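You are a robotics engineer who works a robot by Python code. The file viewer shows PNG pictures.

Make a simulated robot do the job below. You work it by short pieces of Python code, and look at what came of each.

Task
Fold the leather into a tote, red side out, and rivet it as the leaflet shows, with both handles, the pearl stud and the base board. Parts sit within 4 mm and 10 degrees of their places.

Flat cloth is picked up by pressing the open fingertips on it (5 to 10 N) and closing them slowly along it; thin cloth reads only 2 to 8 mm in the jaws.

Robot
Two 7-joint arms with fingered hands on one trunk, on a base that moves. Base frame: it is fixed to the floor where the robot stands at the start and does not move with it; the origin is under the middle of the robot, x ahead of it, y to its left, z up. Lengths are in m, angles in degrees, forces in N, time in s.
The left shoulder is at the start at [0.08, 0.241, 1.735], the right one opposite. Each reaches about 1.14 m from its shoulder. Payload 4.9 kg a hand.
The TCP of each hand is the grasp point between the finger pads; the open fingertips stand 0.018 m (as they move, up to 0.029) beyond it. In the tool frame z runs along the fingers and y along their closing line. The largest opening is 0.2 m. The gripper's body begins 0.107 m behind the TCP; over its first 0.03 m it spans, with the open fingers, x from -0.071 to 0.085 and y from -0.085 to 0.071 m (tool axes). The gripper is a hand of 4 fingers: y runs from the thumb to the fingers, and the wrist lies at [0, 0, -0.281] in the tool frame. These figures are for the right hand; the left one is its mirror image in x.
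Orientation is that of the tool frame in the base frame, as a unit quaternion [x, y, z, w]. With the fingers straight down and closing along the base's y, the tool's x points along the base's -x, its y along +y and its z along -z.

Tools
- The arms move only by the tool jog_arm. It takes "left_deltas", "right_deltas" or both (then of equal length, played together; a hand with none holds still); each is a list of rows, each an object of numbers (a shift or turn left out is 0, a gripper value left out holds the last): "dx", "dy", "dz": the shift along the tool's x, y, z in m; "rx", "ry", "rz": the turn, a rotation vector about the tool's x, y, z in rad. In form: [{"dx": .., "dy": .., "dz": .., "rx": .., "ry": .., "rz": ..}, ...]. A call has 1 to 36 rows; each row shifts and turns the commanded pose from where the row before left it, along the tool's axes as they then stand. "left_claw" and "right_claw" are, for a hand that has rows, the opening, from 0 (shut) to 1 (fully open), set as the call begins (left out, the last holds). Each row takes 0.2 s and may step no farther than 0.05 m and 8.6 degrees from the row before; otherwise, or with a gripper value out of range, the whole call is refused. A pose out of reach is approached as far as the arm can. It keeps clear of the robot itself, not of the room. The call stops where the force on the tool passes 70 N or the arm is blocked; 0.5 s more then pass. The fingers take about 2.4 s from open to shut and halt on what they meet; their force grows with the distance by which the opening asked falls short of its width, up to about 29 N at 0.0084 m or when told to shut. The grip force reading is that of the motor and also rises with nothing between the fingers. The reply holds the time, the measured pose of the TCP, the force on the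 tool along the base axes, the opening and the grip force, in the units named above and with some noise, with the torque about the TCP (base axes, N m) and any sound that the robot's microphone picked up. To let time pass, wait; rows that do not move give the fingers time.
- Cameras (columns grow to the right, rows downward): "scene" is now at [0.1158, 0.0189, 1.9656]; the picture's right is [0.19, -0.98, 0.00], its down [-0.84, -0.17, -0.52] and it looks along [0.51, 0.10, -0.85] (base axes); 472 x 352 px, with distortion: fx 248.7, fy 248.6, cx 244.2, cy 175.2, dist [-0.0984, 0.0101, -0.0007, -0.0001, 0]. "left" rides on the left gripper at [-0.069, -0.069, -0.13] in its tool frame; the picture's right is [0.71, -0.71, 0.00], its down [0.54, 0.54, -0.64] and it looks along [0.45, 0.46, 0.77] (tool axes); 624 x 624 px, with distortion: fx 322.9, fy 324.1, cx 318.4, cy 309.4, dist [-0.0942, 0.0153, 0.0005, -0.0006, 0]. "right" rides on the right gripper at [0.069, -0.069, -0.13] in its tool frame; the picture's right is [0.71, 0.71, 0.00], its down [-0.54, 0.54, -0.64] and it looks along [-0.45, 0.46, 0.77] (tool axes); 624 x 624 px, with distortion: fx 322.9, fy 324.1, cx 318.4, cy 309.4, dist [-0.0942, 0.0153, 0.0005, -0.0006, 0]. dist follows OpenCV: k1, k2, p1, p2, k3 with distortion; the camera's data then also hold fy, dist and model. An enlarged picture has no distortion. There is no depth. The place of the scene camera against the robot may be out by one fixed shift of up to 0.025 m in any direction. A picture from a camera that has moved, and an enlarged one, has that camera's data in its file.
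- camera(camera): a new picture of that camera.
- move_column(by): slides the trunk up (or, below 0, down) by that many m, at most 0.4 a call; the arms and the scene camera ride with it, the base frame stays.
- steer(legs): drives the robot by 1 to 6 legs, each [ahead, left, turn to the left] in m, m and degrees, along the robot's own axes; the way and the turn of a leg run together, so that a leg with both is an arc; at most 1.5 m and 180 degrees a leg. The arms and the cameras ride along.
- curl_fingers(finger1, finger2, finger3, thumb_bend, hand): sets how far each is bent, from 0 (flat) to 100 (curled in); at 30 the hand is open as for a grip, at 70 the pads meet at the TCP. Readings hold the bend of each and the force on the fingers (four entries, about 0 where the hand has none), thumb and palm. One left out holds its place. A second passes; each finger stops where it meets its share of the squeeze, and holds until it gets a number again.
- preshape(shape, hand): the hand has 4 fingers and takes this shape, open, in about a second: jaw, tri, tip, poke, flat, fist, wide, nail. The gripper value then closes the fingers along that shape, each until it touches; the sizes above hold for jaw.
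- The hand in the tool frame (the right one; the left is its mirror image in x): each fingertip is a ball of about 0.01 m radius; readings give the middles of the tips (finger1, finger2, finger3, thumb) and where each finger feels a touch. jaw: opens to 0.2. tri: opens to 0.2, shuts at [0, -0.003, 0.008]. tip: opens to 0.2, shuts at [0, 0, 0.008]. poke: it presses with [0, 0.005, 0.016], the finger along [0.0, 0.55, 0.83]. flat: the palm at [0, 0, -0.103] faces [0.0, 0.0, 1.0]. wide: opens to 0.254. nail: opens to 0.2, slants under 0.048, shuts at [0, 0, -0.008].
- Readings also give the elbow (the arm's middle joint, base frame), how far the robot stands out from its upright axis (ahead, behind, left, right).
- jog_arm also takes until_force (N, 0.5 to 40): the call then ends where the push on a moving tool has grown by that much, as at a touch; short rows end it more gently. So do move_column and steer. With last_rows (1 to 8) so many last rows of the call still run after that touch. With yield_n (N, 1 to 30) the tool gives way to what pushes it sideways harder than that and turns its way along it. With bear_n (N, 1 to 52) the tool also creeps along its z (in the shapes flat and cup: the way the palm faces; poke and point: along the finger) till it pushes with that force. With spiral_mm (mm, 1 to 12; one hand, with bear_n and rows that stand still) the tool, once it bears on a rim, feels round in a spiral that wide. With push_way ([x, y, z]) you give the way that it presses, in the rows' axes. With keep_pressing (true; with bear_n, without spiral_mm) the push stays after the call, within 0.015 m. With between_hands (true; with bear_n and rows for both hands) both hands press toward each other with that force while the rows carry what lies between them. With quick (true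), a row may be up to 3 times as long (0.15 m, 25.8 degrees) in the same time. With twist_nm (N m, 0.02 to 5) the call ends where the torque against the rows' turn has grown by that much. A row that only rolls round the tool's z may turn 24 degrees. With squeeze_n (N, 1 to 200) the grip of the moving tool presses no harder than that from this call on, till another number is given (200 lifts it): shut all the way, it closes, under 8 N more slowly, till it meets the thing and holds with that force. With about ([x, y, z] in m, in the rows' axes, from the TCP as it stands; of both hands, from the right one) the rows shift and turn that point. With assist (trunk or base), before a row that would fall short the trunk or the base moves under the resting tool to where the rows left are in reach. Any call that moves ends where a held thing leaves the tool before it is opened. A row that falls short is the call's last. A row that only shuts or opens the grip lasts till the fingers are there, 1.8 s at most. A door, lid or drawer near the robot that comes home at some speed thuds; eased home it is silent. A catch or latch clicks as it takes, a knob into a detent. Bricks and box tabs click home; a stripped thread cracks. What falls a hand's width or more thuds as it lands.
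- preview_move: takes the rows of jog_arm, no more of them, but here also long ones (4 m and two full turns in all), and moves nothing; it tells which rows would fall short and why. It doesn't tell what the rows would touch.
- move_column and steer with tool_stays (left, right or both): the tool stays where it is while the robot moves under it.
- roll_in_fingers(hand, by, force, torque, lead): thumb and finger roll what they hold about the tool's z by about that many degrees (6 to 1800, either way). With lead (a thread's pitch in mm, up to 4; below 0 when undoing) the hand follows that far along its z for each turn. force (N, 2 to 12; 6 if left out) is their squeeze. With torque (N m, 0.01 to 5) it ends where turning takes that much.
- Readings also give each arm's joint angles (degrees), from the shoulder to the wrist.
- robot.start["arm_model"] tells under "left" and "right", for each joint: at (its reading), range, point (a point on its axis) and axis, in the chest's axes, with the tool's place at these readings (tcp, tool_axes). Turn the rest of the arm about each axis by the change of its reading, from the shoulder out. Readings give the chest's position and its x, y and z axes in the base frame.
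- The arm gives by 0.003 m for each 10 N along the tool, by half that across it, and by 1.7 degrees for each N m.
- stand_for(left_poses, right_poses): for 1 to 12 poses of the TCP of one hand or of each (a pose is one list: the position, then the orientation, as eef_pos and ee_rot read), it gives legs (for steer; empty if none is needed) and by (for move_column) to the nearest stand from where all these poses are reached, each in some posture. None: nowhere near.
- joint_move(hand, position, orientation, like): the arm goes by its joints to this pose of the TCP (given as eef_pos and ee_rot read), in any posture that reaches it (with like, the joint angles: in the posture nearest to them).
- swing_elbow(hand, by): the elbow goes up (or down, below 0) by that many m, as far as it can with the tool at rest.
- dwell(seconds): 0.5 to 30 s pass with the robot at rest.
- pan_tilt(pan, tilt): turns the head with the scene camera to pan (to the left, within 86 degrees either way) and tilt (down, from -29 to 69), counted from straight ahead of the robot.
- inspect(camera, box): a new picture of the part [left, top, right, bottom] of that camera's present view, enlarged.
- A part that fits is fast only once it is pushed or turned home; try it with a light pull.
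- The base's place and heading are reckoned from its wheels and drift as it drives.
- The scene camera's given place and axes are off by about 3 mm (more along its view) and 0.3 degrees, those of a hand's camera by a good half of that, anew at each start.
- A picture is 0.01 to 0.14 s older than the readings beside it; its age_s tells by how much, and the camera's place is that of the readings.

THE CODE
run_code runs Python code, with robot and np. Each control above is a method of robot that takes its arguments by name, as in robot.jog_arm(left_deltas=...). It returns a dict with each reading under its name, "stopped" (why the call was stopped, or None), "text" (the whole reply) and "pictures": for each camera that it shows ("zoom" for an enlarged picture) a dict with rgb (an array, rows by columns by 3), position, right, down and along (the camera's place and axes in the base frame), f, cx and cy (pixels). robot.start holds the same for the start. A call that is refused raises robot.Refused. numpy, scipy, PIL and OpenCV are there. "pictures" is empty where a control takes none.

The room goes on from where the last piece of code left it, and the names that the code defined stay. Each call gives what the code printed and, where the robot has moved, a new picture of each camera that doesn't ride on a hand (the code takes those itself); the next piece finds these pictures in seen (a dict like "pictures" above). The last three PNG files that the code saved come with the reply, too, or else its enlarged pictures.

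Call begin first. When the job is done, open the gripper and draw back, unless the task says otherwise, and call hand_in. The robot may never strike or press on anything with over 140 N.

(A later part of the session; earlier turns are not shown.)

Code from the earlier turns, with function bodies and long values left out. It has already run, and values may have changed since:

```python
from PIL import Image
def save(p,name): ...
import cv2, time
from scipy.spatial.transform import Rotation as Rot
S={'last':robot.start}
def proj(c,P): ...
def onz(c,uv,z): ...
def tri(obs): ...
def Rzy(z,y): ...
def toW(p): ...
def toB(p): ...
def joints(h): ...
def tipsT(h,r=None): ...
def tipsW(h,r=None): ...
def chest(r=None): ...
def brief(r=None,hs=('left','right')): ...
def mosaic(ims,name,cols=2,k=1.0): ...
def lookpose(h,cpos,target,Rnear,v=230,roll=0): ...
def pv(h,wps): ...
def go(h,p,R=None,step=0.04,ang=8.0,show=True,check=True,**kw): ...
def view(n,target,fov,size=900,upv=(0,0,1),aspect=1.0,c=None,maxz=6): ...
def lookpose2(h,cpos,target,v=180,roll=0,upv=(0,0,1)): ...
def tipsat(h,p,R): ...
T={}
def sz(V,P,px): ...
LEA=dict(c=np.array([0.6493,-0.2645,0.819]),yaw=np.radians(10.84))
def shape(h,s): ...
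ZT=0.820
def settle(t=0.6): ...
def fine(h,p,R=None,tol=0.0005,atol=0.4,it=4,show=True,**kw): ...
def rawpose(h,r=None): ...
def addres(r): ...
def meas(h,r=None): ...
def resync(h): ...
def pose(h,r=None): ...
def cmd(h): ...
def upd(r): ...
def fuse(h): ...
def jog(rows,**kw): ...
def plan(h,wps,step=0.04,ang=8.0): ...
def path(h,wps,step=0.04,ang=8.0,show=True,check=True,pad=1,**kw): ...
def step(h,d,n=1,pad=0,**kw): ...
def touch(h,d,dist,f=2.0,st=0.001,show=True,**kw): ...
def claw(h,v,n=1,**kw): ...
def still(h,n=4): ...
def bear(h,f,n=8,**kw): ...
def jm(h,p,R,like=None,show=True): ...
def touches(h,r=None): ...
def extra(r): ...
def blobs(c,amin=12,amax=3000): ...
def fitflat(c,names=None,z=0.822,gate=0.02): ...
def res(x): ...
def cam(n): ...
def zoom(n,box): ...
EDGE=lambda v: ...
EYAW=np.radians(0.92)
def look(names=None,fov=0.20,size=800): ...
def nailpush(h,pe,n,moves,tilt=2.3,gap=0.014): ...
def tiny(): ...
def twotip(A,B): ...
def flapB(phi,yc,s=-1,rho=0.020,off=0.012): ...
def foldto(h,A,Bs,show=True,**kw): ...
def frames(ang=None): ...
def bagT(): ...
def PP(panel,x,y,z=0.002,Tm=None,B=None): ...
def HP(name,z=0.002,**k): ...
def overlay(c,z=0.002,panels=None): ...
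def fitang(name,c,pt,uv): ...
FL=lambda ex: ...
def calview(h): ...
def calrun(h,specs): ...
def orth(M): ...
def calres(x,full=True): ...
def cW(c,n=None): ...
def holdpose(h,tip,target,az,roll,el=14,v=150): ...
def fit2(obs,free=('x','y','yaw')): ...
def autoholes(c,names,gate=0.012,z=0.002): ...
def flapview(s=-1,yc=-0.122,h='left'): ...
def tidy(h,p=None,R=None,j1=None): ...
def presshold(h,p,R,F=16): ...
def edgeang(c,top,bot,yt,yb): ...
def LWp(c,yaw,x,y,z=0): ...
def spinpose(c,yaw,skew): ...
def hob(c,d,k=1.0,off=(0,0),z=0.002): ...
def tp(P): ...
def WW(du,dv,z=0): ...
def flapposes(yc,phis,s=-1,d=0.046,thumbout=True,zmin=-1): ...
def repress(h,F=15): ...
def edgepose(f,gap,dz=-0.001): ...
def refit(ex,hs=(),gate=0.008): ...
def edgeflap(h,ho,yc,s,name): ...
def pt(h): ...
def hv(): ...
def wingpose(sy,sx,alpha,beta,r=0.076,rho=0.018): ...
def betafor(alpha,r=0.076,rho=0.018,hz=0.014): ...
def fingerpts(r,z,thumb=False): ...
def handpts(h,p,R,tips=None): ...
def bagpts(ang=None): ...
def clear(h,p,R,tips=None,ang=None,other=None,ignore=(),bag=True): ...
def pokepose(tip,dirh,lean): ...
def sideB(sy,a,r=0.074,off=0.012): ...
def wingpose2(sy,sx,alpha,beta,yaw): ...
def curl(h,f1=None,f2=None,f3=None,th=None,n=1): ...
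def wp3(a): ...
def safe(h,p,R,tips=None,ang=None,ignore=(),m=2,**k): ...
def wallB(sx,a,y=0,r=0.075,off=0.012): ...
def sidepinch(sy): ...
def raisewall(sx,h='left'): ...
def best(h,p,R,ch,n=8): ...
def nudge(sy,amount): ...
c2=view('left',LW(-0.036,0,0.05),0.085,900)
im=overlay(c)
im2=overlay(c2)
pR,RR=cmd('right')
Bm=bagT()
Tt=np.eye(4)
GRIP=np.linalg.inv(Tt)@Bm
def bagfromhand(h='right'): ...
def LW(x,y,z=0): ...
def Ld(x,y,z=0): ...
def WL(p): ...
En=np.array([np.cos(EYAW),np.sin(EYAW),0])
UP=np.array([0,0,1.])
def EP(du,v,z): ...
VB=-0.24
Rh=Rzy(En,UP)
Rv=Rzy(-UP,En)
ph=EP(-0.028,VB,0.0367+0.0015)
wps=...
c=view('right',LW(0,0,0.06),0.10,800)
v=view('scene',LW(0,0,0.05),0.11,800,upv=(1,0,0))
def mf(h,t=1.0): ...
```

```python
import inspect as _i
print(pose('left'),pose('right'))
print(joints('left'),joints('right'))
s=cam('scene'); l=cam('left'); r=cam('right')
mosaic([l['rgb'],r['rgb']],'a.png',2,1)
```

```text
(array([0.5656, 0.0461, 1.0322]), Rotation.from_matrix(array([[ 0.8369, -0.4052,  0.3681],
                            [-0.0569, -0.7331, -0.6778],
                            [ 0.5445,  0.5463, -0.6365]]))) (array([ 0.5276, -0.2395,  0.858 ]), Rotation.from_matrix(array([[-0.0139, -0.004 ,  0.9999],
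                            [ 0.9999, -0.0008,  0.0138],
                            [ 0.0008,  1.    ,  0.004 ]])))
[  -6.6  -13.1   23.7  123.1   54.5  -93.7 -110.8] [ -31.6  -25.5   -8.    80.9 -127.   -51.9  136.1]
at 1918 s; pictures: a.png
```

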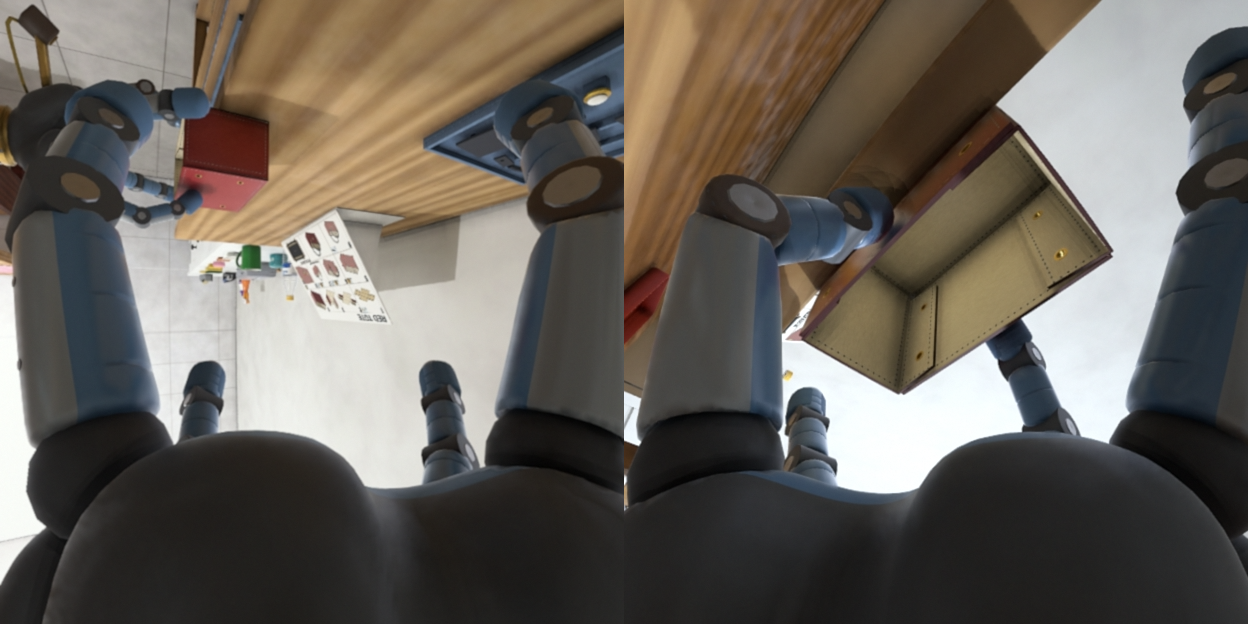

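```python
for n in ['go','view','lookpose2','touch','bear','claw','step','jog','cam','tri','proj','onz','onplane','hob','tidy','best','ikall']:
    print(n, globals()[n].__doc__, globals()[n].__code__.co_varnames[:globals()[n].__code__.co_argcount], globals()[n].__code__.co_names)
bagfromhand()
print(HP('B_lowL',0),HP('B_lowR',0),HP('B_topL',0),HP('B_topR',0))
v1=view('scene',HP('B_lowL',0)*0.5+HP('B_lowR',0)*0.5,0.11,900,upv=(1,0,0))
print(type(v1), v1.keys())
save(v1['rgb'],'a.png')
```

```text
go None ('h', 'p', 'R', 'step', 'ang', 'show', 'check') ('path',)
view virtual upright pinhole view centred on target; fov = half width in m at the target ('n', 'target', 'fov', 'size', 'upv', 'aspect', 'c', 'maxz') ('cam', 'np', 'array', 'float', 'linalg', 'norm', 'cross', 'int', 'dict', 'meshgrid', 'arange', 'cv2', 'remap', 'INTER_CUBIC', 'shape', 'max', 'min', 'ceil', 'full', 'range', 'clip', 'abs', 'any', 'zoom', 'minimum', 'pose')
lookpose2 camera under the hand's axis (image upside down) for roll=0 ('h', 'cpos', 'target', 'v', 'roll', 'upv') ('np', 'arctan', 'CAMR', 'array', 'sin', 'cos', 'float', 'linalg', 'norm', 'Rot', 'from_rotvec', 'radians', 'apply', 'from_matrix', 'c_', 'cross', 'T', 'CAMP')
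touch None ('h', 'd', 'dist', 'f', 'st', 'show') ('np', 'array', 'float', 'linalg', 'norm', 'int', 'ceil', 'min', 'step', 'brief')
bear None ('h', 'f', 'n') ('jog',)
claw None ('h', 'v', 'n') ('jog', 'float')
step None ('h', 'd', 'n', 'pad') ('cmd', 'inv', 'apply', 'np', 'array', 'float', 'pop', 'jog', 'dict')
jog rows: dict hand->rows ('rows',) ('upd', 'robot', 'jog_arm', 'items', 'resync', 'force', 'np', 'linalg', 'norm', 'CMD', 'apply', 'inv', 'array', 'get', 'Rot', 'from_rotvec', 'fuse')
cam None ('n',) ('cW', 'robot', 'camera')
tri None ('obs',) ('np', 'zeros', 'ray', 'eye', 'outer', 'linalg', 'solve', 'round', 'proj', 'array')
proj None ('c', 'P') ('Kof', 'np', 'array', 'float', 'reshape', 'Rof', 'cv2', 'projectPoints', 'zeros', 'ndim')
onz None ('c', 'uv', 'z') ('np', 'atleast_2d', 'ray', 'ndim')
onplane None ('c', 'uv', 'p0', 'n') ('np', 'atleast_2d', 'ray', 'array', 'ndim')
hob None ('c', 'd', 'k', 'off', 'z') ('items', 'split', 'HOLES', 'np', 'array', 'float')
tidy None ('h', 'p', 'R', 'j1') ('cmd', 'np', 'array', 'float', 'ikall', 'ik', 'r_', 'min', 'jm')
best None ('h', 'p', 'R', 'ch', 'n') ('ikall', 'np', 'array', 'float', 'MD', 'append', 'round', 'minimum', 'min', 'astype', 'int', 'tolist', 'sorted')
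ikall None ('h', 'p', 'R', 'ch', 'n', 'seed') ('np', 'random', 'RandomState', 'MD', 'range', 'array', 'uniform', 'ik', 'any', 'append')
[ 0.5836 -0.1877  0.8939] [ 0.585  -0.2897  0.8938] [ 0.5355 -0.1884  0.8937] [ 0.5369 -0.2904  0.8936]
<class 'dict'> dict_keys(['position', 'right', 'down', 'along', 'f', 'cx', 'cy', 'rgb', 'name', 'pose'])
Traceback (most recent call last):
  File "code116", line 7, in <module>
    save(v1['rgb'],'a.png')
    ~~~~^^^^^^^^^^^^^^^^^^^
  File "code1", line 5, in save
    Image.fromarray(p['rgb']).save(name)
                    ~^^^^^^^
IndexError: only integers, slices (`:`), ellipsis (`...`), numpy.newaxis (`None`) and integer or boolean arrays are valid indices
at 1918 s; pictures: 1833_zoom.png, 1834_zoom.png
```

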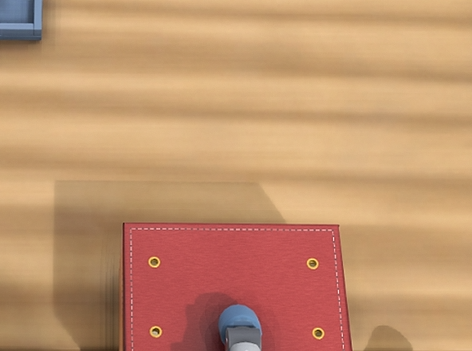

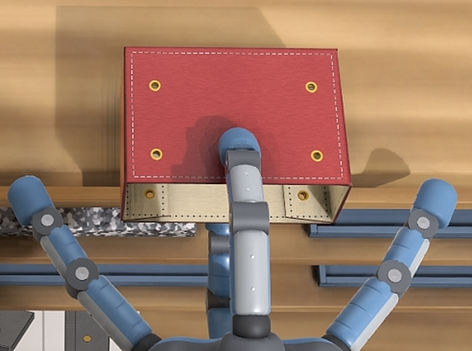

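```python
ims=[]
for nme in ['B_lowL','B_lowR','B_topL','B_topR']:
    v=view('scene',HP(nme,0),0.012,400,upv=(1,0,0)); ims.append(v['rgb'])
mosaic(ims,'a.png',4,1)
v=view('scene',(0.9,0.1,0.84),0.17,1100,upv=(1,0,0),aspect=0.7); save(v,'b.png')
```

```text
at 1918 s; pictures: a.png, b.png
```

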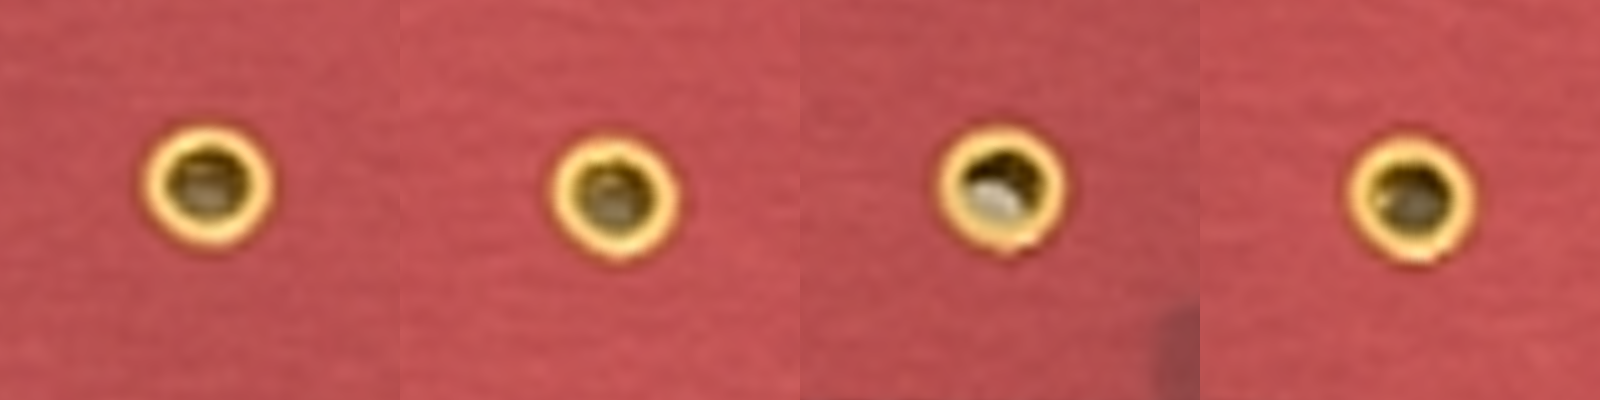

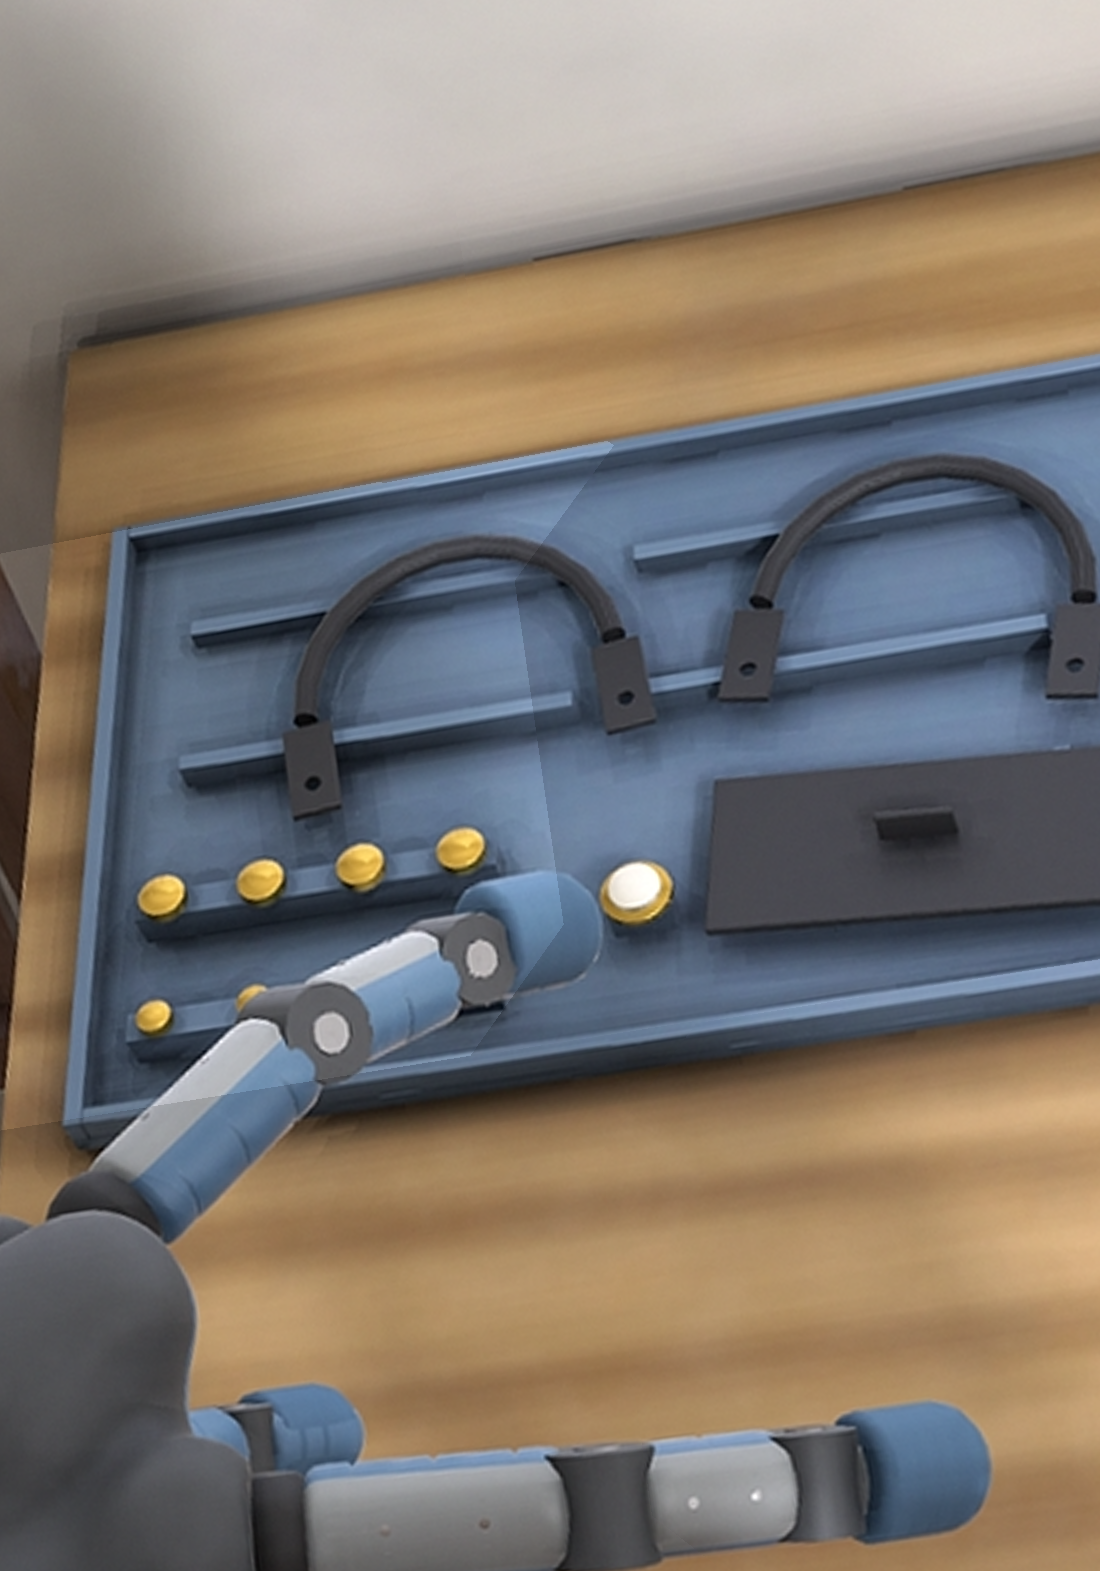

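```python
def Rv(yaw):  # vertical, tool y at angle yaw (deg) from +u
    a=np.radians(yaw); return Rzy((0,0,-1),(np.cos(a),np.sin(a),0))
print(robot.start['arm_model']['left'])
for yaw in range(-180,180,30):
    out=[]
    for p in [(0.831,0.127,0.845),(0.8756,0.222,0.845),(0.585,-0.188,0.90),(0.585,-0.29,0.90),(0.585,-0.29,0.95)]:
        b=best('left',p,Rv(yaw))
        out.append(b[0] if len(b) else None)
    print(yaw); 
    for o in out: print('   ',o)
tiny()
```

```text
{'at': [36.31, 19.33, -9.3, 78.95, 3.12, -97.92, 62.92], 'range': [[-107.0, 107.0], [-66.0, 124.0], [-147.0, 147.0], [2.0, 147.0], [-164.0, 164.0], [-115.0, 115.0], [-172.0, 172.0]], 'point': [[0.0747, 0.238, 0.1111], [0.075, 0.2382, 0.0007], [0.1111, 0.2647, -0.1257], [0.2305, 0.3439, -0.4071], [0.3511, 0.4082, -0.4291], [0.5985, 0.5347, -0.3889], [0.5988, 0.5348, -0.4589]], 'axis': [[-0.0029, -0.0016, 1.0], [0.5922, -0.8058, 0.0004], [-0.2695, -0.1976, 0.9425], [0.4616, -0.8855, -0.0536], [-0.8812, -0.4507, -0.1431], [0.4553, -0.8903, 0.0003], [-0.0049, -0.0022, 1.0]], 'slides': [False, False, False, False, False, False, False], 'tcp': [0.5999, 0.5353, -0.6696], 'tool_axes': [[-1.0, -0.0001, -0.0049], [-0.0001, 1.0, 0.0022], [0.0049, 0.0022, -1.0]]}
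Traceback (most recent call last):
  File "code118", line 7, in <module>
    b=best('left',p,Rv(yaw))
TypeError: best() missing 1 required positional argument: 'ch'
at 1918 s; pictures: none, as the robot has not moved
```

```python
ch=chest(); print(ch)
for yaw in range(-180,180,45):
    print(yaw)
    for p in [(0.831,0.127,0.845),(0.8756,0.222,0.845),(0.585,-0.188,0.90),(0.585,-0.29,0.90),(0.585,-0.29,0.95)]:
        b=best('left',p,Rv(yaw),ch)
        print('   ',b[:2] if len(b) else None)
tiny()
```

```text
(array([ 0.0647, -0.1387,  1.5454]), array([[ 0.9999, -0.0169,  0.001 ],
       [ 0.0169,  0.9999,  0.0003],
       [-0.001 , -0.0003,  1.    ]]))
-180
    [(7, [25, 43, -57, 51, 35, -80, -165]), (4, [-14, 37, 34, 51, -20, -83, 168])]
    [(5, [4, 50, 19, 23, -15, -72, 167])]
    [(11, [-3, 13, -37, 94, 8, -104, -140]), (6, [-89, 54, 105, 94, -52, -81, 166])]
    [(15, [-8, 24, -48, 83, 18, -100, -124]), (4, [-79, 79, 127, 83, -81, -52, 168])]
    [(10, [-6, 27, -51, 89, 21, -105, -122]), (4, [-84, 78, 119, 89, -77, -62, 168])]
-135
    [(31, [13, 36, -25, 51, 15, -84, -130])]
    [(21, [11, 50, -14, 23, 11, -72, -142])]
    [(10, [-10, 12, -29, 94, 6, -105, -97])]
    [(14, [-16, 22, -36, 83, 13, -101, -84])]
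    [(8, [-15, 23, -37, 89, 15, -107, -82])]
-90
    [(44, [-28, 54, 87, 51, 120, 70, 61]), (30, [9, 35, -16, 51, 10, -85, -87])]
    [(21, [10, 50, -9, 23, 8, -72, -98]), (21, [-4, 62, 103, 23, 90, 60, 67])]
    [(10, [-14, 12, -23, 94, 5, -105, -53]), (4, [94, -62, -68, 94, 121, 73, 71])]
    [(14, [-22, 20, -27, 83, 9, -101, -42]), (4, [92, -62, -73, 83, 117, 72, 85])]
    [(7, [-22, 22, -27, 89, 10, -108, -41]), (4, [90, -62, -78, 89, 118, 79, 85])]
-45
    [(30, [5, 35, -8, 51, 5, -85, -45]), (23, [-22, 71, 124, 51, 84, 52, 102])]
    [(21, [9, 50, -5, 23, 4, -72, -53]), (21, [-4, 63, 106, 23, 87, 59, 112])]
    [(10, [-19, 11, -18, 94, 4, -105, -9]), (4, [-65, 90, 143, 94, 96, 37, 102])]
    [(13, [-28, 19, -19, 83, 7, -102, 1]), (4, [92, -62, -73, 83, 117, 72, 130])]
    [(7, [-28, 21, -19, 89, 7, -108, 2]), (5, [-70, 95, 142, 89, 81, 38, 122])]
0
    [(30, [1, 34, 0, 51, 0, -85, -2]), (23, [-23, 71, 124, 51, 85, 52, 147])]
    [(21, [8, 50, 0, 23, 0, -73, -9])]
    [(10, [-23, 11, -13, 94, 3, -105, 35]), (4, [-65, 90, 143, 94, 96, 37, 147])]
    [(13, [-33, 19, -12, 83, 4, -102, 44]), (4, [-69, 89, 143, 83, 83, 37, 168])]
    [(7, [-33, 20, -11, 89, 4, -108, 44]), (5, [-71, 94, 141, 89, 82, 40, 167])]
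45
    [(30, [-3, 35, 8, 51, -5, -85, 40]), (22, [25, 71, -125, 51, -84, 52, -106])]
    [(21, [21, 63, -105, 23, -88, 60, -131]), (21, [7, 50, 5, 23, -4, -73, 35])]
    [(10, [-27, 11, -8, 94, 2, -105, 79]), (10, [-61, 12, 32, 94, -7, -105, 72])]
    [(13, [-38, 19, -5, 83, 2, -102, 87]), (13, [-57, 20, 20, 83, -7, -102, 81])]
    [(7, [-39, 20, -4, 89, 2, -108, 87]), (7, [-63, 22, 28, 89, -11, -108, 77])]
90
    [(30, [0, 34, 2, 51, -1, -85, 87]), (30, [-7, 35, 16, 51, -9, -85, 83])]
    [(21, [6, 50, 10, 23, -8, -72, 79])]
    [(11, [-71, 14, 45, 94, -10, -104, 114]), (10, [-19, 11, -18, 94, 4, -105, 126])]
    [(19, [-88, 35, 73, 83, -33, -94, 105]), (14, [-25, 20, -24, 83, 8, -101, 138])]
    [(8, [-17, 23, -33, 89, 13, -107, 141]), (7, [-33, 20, -11, 89, 4, -108, 134])]
135
    [(32, [-15, 38, 36, 51, -21, -83, 122])]
    [(21, [4, 50, 19, 23, -15, -72, 122])]
    [(15, [25, 39, -92, 94, 39, -92, -157]), (11, [-67, 13, 40, 94, -9, -104, 160])]
    [(11, [2, 32, -67, 83, 29, -96, -161]), (5, [-65, 21, 31, 83, -11, -101, 167])]
    [(15, [4, 36, -70, 89, 34, -100, -157]), (4, [90, -62, -78, 89, -62, -79, 130])]
at 1918 s; pictures: tiny.png
```

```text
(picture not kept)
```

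```python
go('left',(0.72,0.08,0.98),Rv(0))
print(joints('left'))
shape('left','nail')
print(tipsT('left'))
claw('left',0.105,3)
print(tipsT('left')); brief()
l=cam('left'); save(l,'a.png')
```

```text
t=1921.9 stopped=None
 left: p=[0.7182 0.0804 0.9808] z=[ 0.002 -0.001 -1.   ] y=[ 1.    -0.002  0.002] F=[ 0.8  0.  -0.4] w=0.1989 gf=0.0 ff=[0.1, 0.1, 0.0, 0.0, 0.0, 0.0] j=[-12, 19, 12, 95, -4, -113, -1]
 right_touch: [-, [-0.0005, 0.0342, 0.0082], -, [0.0002, -0.0379, 0.0084]]
[ -12.1   19.1   11.5   94.8   -4.  -113.2   -1.3]
[[-0.144   0.0005 -0.0109]
 [ 0.      0.1094  0.0081]
 [ 0.144   0.     -0.011 ]
 [-0.0001 -0.1102  0.0082]]
[[-0.1439  0.0006 -0.0108]
 [ 0.0004  0.0201 -0.0082]
 [ 0.1462  0.0001 -0.0129]
 [-0.0007 -0.0199 -0.0085]]
t=1926.9 stopped=None
 left: p=[0.7182 0.0804 0.9808] z=[ 0.002 -0.001 -1.   ] y=[ 1.    -0.002  0.002] F=[-0.3 -0.1 -0.2] w=0.0213 gf=0.2 ff=[0.0, 0.1, 0.0, 0.0, 0.0, 0.0] j=[-12, 19, 12, 95, -4, -113, -1]
 right: p=[ 0.5282 -0.2395  0.8579] z=[1.    0.015 0.002] y=[-0.002 -0.001  1.   ] F=[-0.   0.2  2.1] w=0.0698 gf=3.0 ff=[0.1, 4.5, 0.1, 0.0, 2.5, 0.1] j=[-32, -26, -8, 81, -127, -52, 136]
 left_mean force: [-0.05, -0.02, 0.0] | right_mean force: [-0.08, 0.18, 1.89] | right_touch: [-, [0.0001, 0.0354, 0.0082], -, [-0.0009, -0.0378, 0.0078]]
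at 1927 s; pictures: scene, a.png
```

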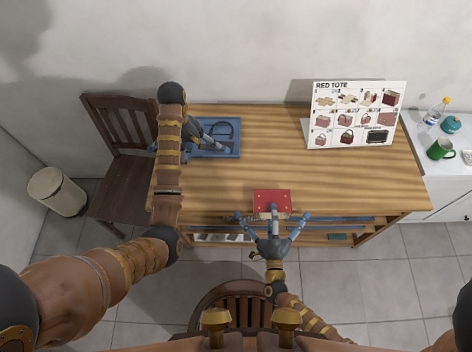

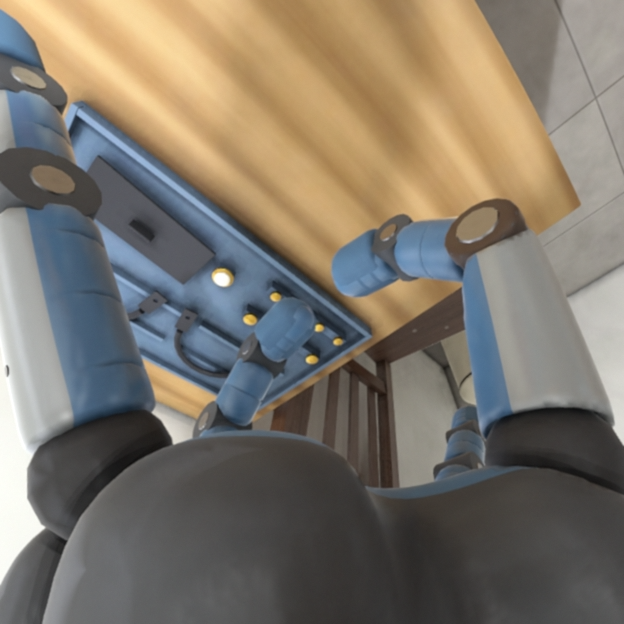

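```python
CA=[];ims=[]
for nme in ['B_lowL','B_lowR']:
    h=HP(nme,0)
    go('left',(h[0]+0.069,h[1]+0.069,0.935),Rv(0),show=False); settle(0.6)
    c=cam('left'); CA.append(c); print(c['position'], joints('left'))
    for n2 in ['B_lowL','B_lowR']:
        v=view('left',HP(n2,0),0.008,500,upv=(1,0,0)); ims.append(v['rgb']); CA.append(v)
mosaic(ims,'a.png',2,1); save(c,'b.png')
```

```text
[ 0.5859 -0.1886  1.0665] [ -28.    14.9    4.6   93.9   -1.3 -108.6   22.1]
[ 0.5863 -0.2898  1.0645] [ -34.2   20.7    1.7   85.2   -0.7 -105.7   31.4]
at 1932 s; pictures: scene, a.png, b.png
```

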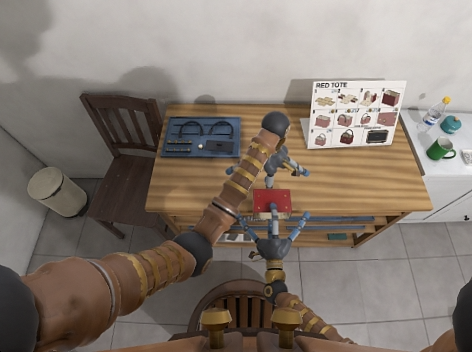

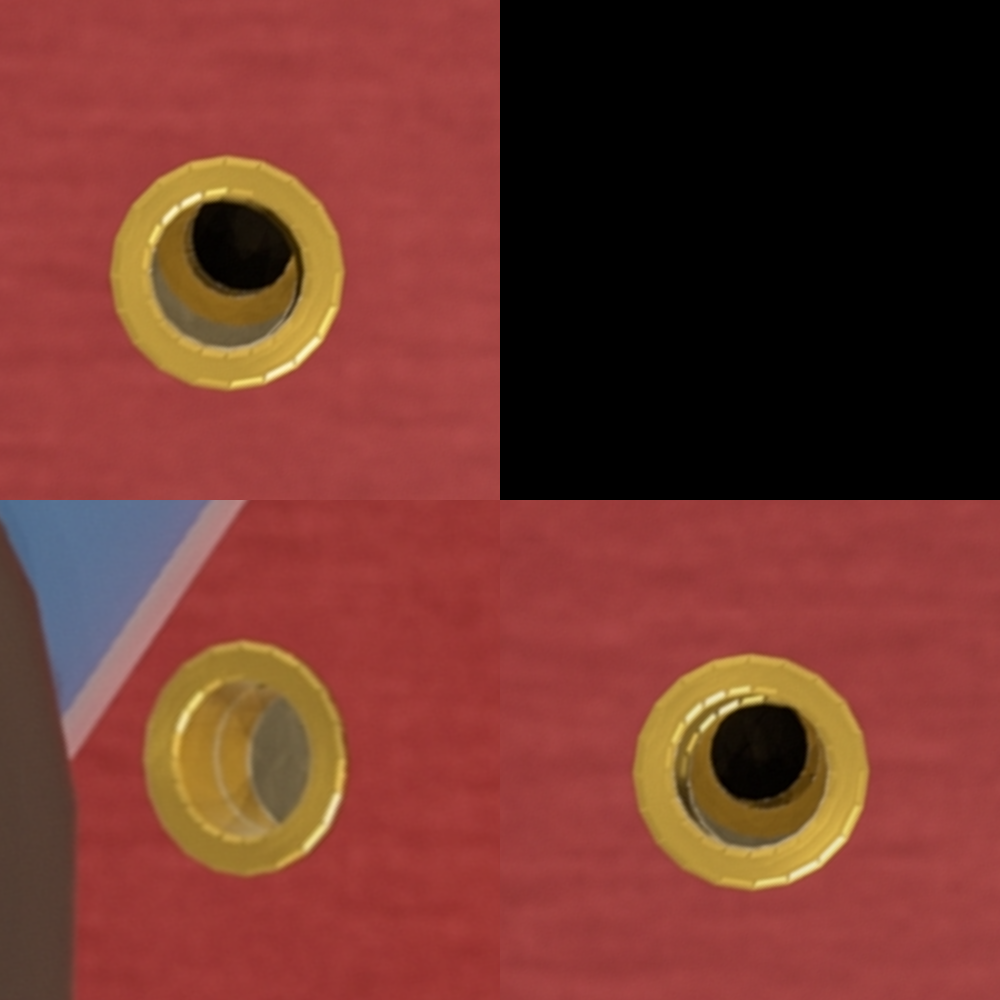

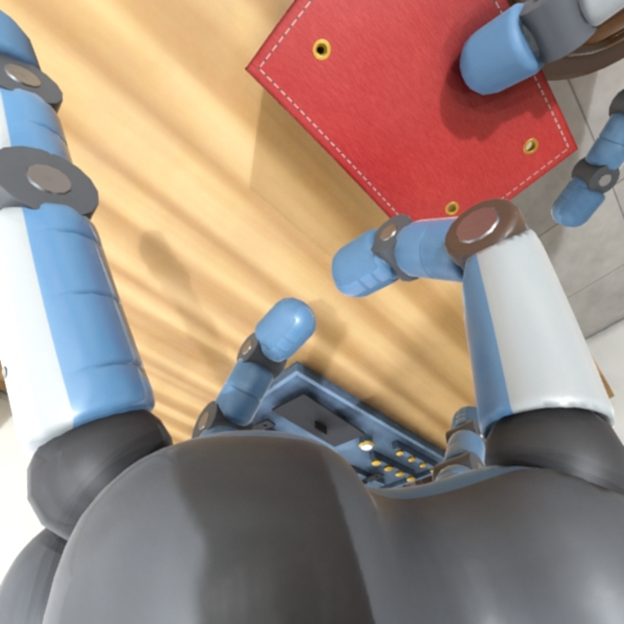

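```python
print({k:np.round(v,4) for k,v in T.items()})
go('left',(0.72,0.0,0.95),Rv(-10),show=False)
VV=[]
for p,yw in [((0.80,0.20,0.90),-15),((0.88,0.26,0.90),0)]:
    go('left',p,Rv(yw),show=False); settle(0.6)
    v=view('left',(0.853,0.16,0.844),0.085,1100,upv=(1,0,0),aspect=1.5); VV.append(v)
    print(v['position'],joints('left'))
save(VV[0],'a.png'); save(VV[1],'b.png')
```

```text
{'s0': array([0.8305, 0.2217, 0.8443]), 's1': array([0.8307, 0.19  , 0.8446]), 's2': array([0.831 , 0.1584, 0.8446]), 's3': array([0.8314, 0.1269, 0.8446]), 'b0': array([0.8753, 0.2222, 0.8441]), 'b1': array([0.8756, 0.1906, 0.8441]), 'b2': array([0.8756, 0.1589, 0.8445]), 'b3': array([0.8759, 0.1272, 0.8445]), 'pearl': array([0.8518, 0.0736, 0.8454]), 'h1L': array([0.9125, 0.1764, 0.8397]), 'h1R': array([0.9276, 0.0766, 0.8396]), 'h2L': array([0.9307, 0.0381, 0.8399]), 'boardFL': array([0.8367, 0.0539, 0.8378]), 'boardBL': array([0.8915, 0.0493, 0.8379]), 'trayBL_in': array([1.034 , 0.2475, 0.8346])}
[0.7167 0.1502 1.0292] [  1.2  29.1  10.3  67.9  -5.2 -96.7 -26.5]
[0.8109 0.19   1.0296] [  6.6  45.6  12.4  39.6  -9.  -84.4 -15.5]
at 1939 s; pictures: scene, a.png, b.png
```

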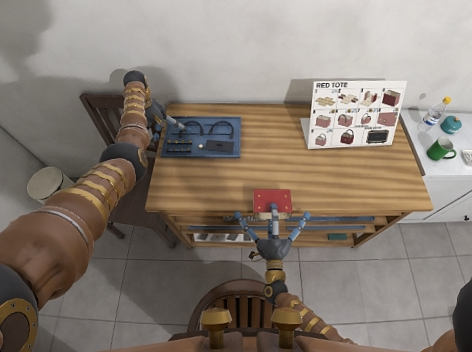

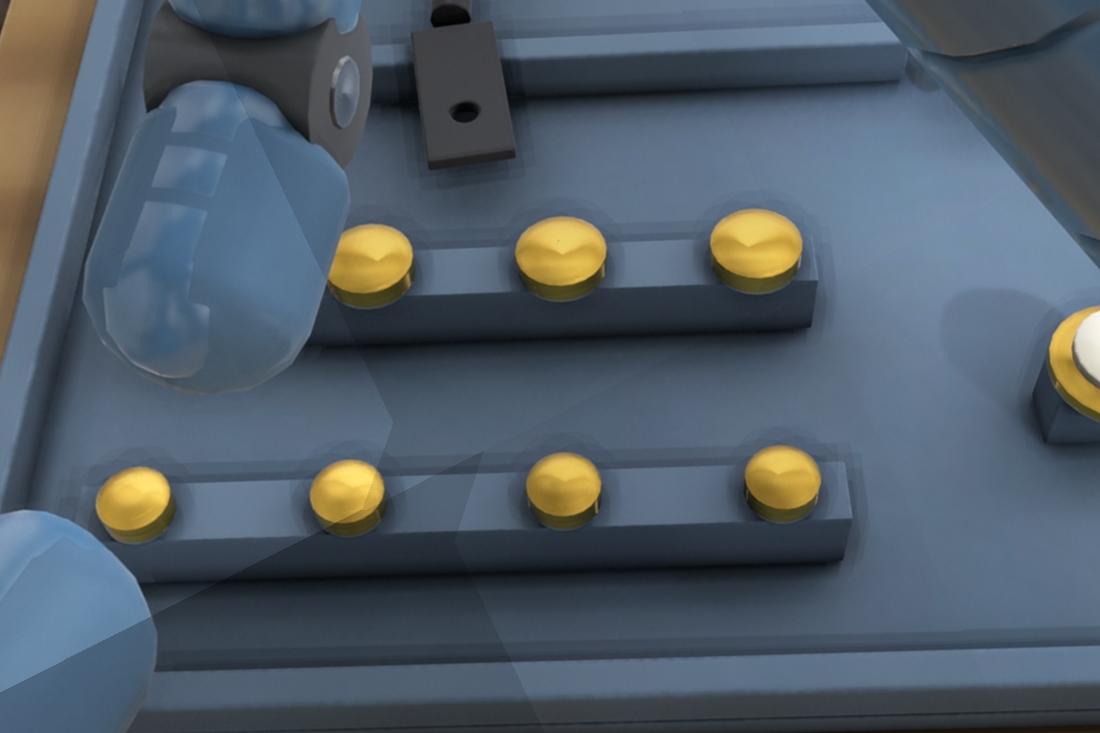

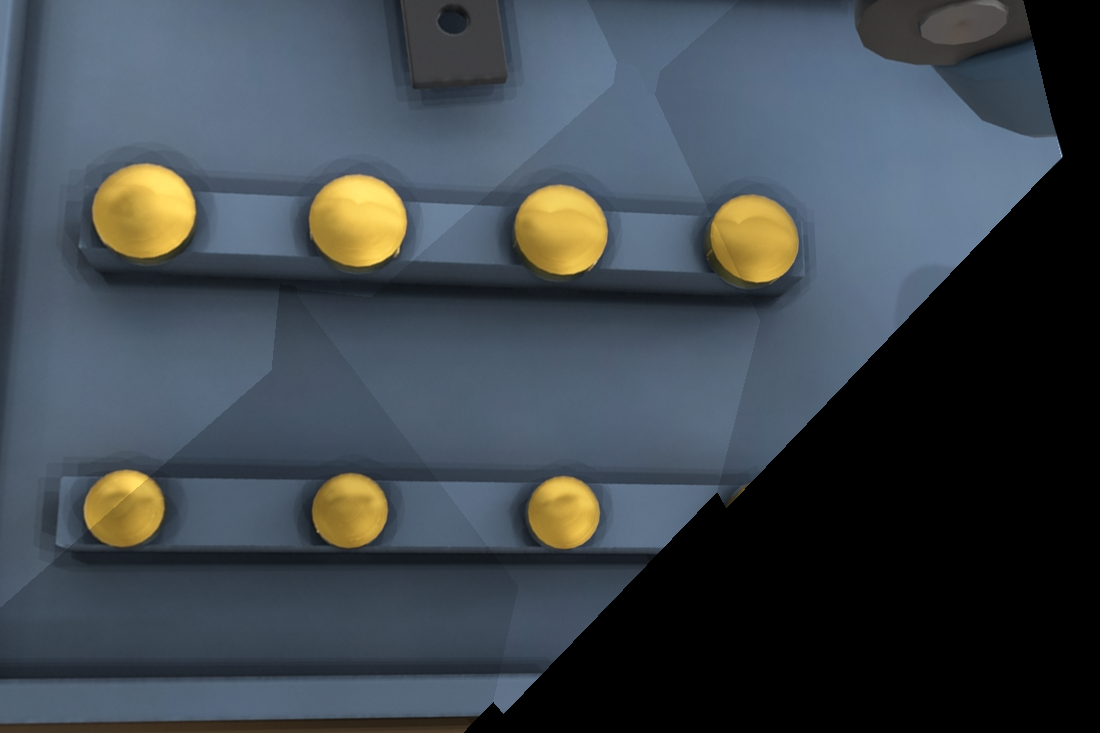

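```python
A={'s0':(135,499),'s1':(347,491),'s2':(563.5,484),'b1':(371,257),'b2':(561.5,249),'b3':(756.5,242)}
B={'s0':(124,508),'s1':(350,510),'s2':(563.5,512),'b1':(358,220),'b2':(561.5,229),'b3':(753.5,238)}
T2={}
for k in A:
    r=tri([(VV[0],A[k]),(VV[1],B[k])]); print(k,r); T2[k]=r[0] if isinstance(r,tuple) else r
zz=np.mean([T2[k][2] for k in T2]); print(zz)
T2['s3']=onz(VV[0],(782.5,477),zz); T2['b0']=onz(VV[1],(144,210),zz)
print(T2['s3'],T2['b0'])
# bar corners
print('bar s right end', onz(VV[0],(846,462),0.8385),onz(VV[0],(851,518),0.8385))
print('bar s left end', onz(VV[1],(61,477),0.8385),onz(VV[1],(56,546),0.8385))
import cv2
def circ(c,r,n=60,R=None):
    a=np.linspace(0,2*np.pi,n); P=np.c_[r*np.cos(a),r*np.sin(a),0*a]
    if R is not None: P=R.apply(P)
    return np.array(c)+P
def drawP(im,c,P,col=(255,0,0),th=1,k=1):
    q=proj(c,P)*k+(k-1)/2; cv2.polylines(im,[np.round(q*16).astype(np.int32)],False,col,th,cv2.LINE_AA,4)
im=cv2.resize(VV[0]['rgb'],None,fx=2,fy=2,interpolation=cv2.INTER_CUBIC)
for k,p in T2.items():
    r=0.0055 if k[0]=='s' else 0.0075
    drawP(im,VV[0],circ(p,r),k=2); drawP(im,VV[0],circ(p-[0,0,0.004],r),(0,255,0),k=2)
Image.fromarray(im[350:1200,900:1800]).save('a.png')
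```

```text
s0 (array([0.83  , 0.221 , 0.8455]), [array([-2.3,  0.7]), array([ 2.4, -0.8])])
s1 (array([0.8301, 0.1895, 0.8459]), [array([-1.1,  0.4]), array([ 1.1, -0.4])])
s2 (array([0.8304, 0.158 , 0.8458]), [array([-1. ,  0.5]), array([ 1. , -0.4])])
b1 (array([0.8747, 0.1895, 0.8457]), [array([-2.9,  1.3]), array([ 3.2, -1.2])])
b2 (array([0.8747, 0.1582, 0.8461]), [array([-1.5,  0.8]), array([ 1.6, -0.7])])
b3 (array([0.8751, 0.1267, 0.8457]), [array([-1.5,  1. ]), array([ 1.7, -0.7])])
0.845784846220417
[0.8306 0.1264 0.8458] [0.8743 0.2216 0.8458]
bar s right end [0.8374 0.1157 0.8385] [0.8277 0.1161 0.8385]
bar s left end [0.835  0.2317 0.8385] [0.8249 0.2316 0.8385]
at 1939 s; pictures: a.png
```

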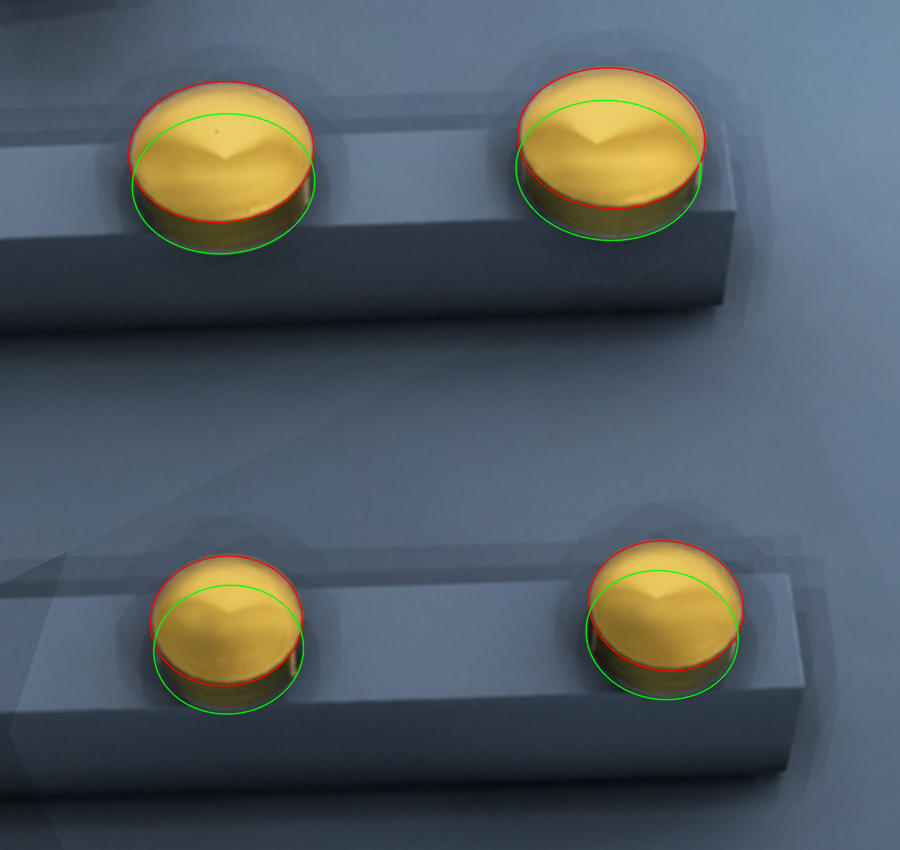

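```python
T.update(T2)
Rp=Rv(-15)
p=T['s3'].copy()
go('left',(p[0],p[1],0.90),Rp,show=False)
claw('left',0.09,3)
go('left',(p[0],p[1],0.857),Rp,step=0.015); settle(0.6)
print(tipsW('left')); print(tipsT('left').mean(0))
def lookpinch(tg,hw=0.02,name='a.png',extra=None):
    v=view('left',tg,hw,800,upv=(0,0,1)); s=view('scene',tg,hw*1.5,800,upv=(0,0,1))
    return v,s
v,s=lookpinch(p)
im=v['rgb'].copy(); drawP(im,v,circ(p,0.0055))
for t in tipsW('left')[[1,3]]:
    q=proj(v,t); r=0.0105*v['f']/np.linalg.norm(t-v['position']); cv2.circle(im,(int(q[0]),int(q[1])),int(r),(0,255,0),1)
mosaic([im,s['rgb']],'a.png',2,1)
```

```text
t=1942.1 stopped=None
 left: p=[0.8307 0.1261 0.8567] z=[-0.001  0.002 -1.   ] y=[ 0.966 -0.259 -0.001] F=[ 0.7  0.2 -0.2] w=0.0181 gf=0.1 ff=[0.1, 0.0, 0.0, 0.0, 0.0, 0.0] j=[-4, 33, 9, 55, -5, -88, -20]
 right_touch: [-, [-0.0002, 0.0345, 0.0081], -, [-0.0004, -0.0378, 0.008]]
[[ 0.7932 -0.015   0.8691]
 [ 0.8496  0.1211  0.8649]
 [ 0.8688  0.2674  0.8698]
 [ 0.8135  0.1303  0.8641]]
[-0.      0.0005 -0.0103]
at 1943 s; pictures: scene, a.png
```

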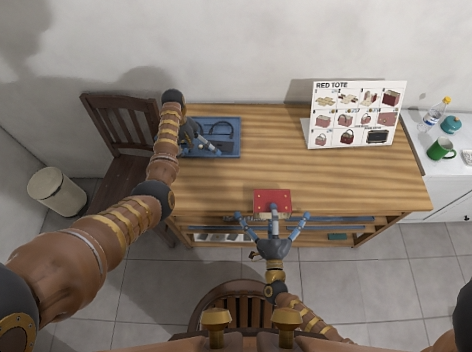

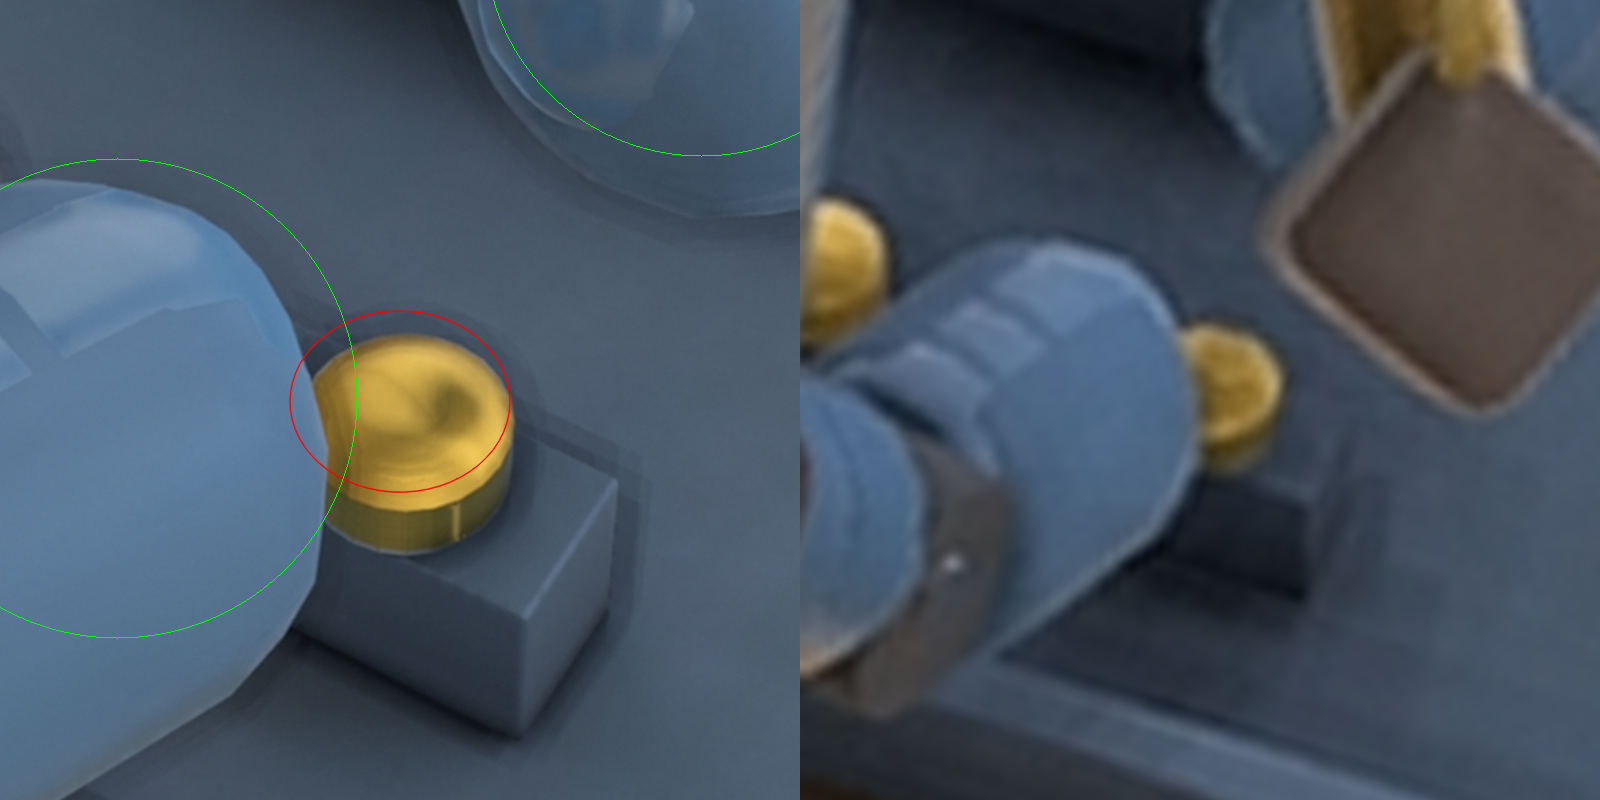

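```python
r=still('left'); print([k for k in r.keys()])
print(v['pose'])
print(cmd('left')[0], pose('left')[0])
def avgpose(h,n=6):
    ps=[];rs=[]
    for i in range(n):
        still(h,1); p_,R_=pose(h); ps.append(p_); rs.append(R_.as_quat())
    return np.mean(ps,0), Rot.from_quat(rs).mean()
pa,Ra=avgpose('left',10); print(pa,(Ra*cmd('left')[1].inv()).as_rotvec(degrees=True),cmd('left')[0])
tiny()
```

```text
['stopped', 'text', 't', 'left_eef_pos', 'left_ee_rot', 'left_ft_force', 'left_mean force', 'left_ft_torque', 'left_gripper_width', 'left_gripper_force', 'left_shape', 'left_bend', 'left_finger forces', 'left_fingertips', 'left_joint angles', 'left_elbow', 'right_eef_pos', 'right_ee_rot', 'right_ft_force', 'right_mean force', 'right_ft_torque', 'right_gripper_width', 'right_gripper_force', 'right_shape', 'right_bend', 'right_finger forces', 'right_fingertips', 'right_touch', 'right_joint angles', 'right_elbow', "left joints allow a turn about the tool's z of", 'trunk travel left (down, up)', 'robot x, y, heading', 'stands out', 'chest position', 'chest axes', 'head pan, tilt', 'pictures']
(array([0.8307, 0.1261, 0.8567]), Rotation.from_matrix(array([[ 0.2589,  0.9659, -0.0008],
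                            [ 0.9659, -0.2589,  0.0017],
                            [ 0.0014, -0.0012, -1.    ]])))
[0.8307 0.1261 0.8567] [0.8307 0.1261 0.8567]
[0.8307 0.1261 0.8567] [0. 0. 0.] [0.8307 0.1261 0.8567]
at 1947 s; pictures: scene, tiny.png
```

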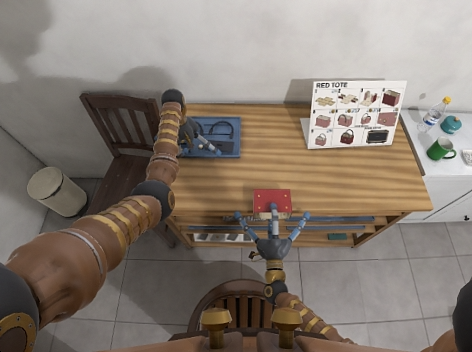

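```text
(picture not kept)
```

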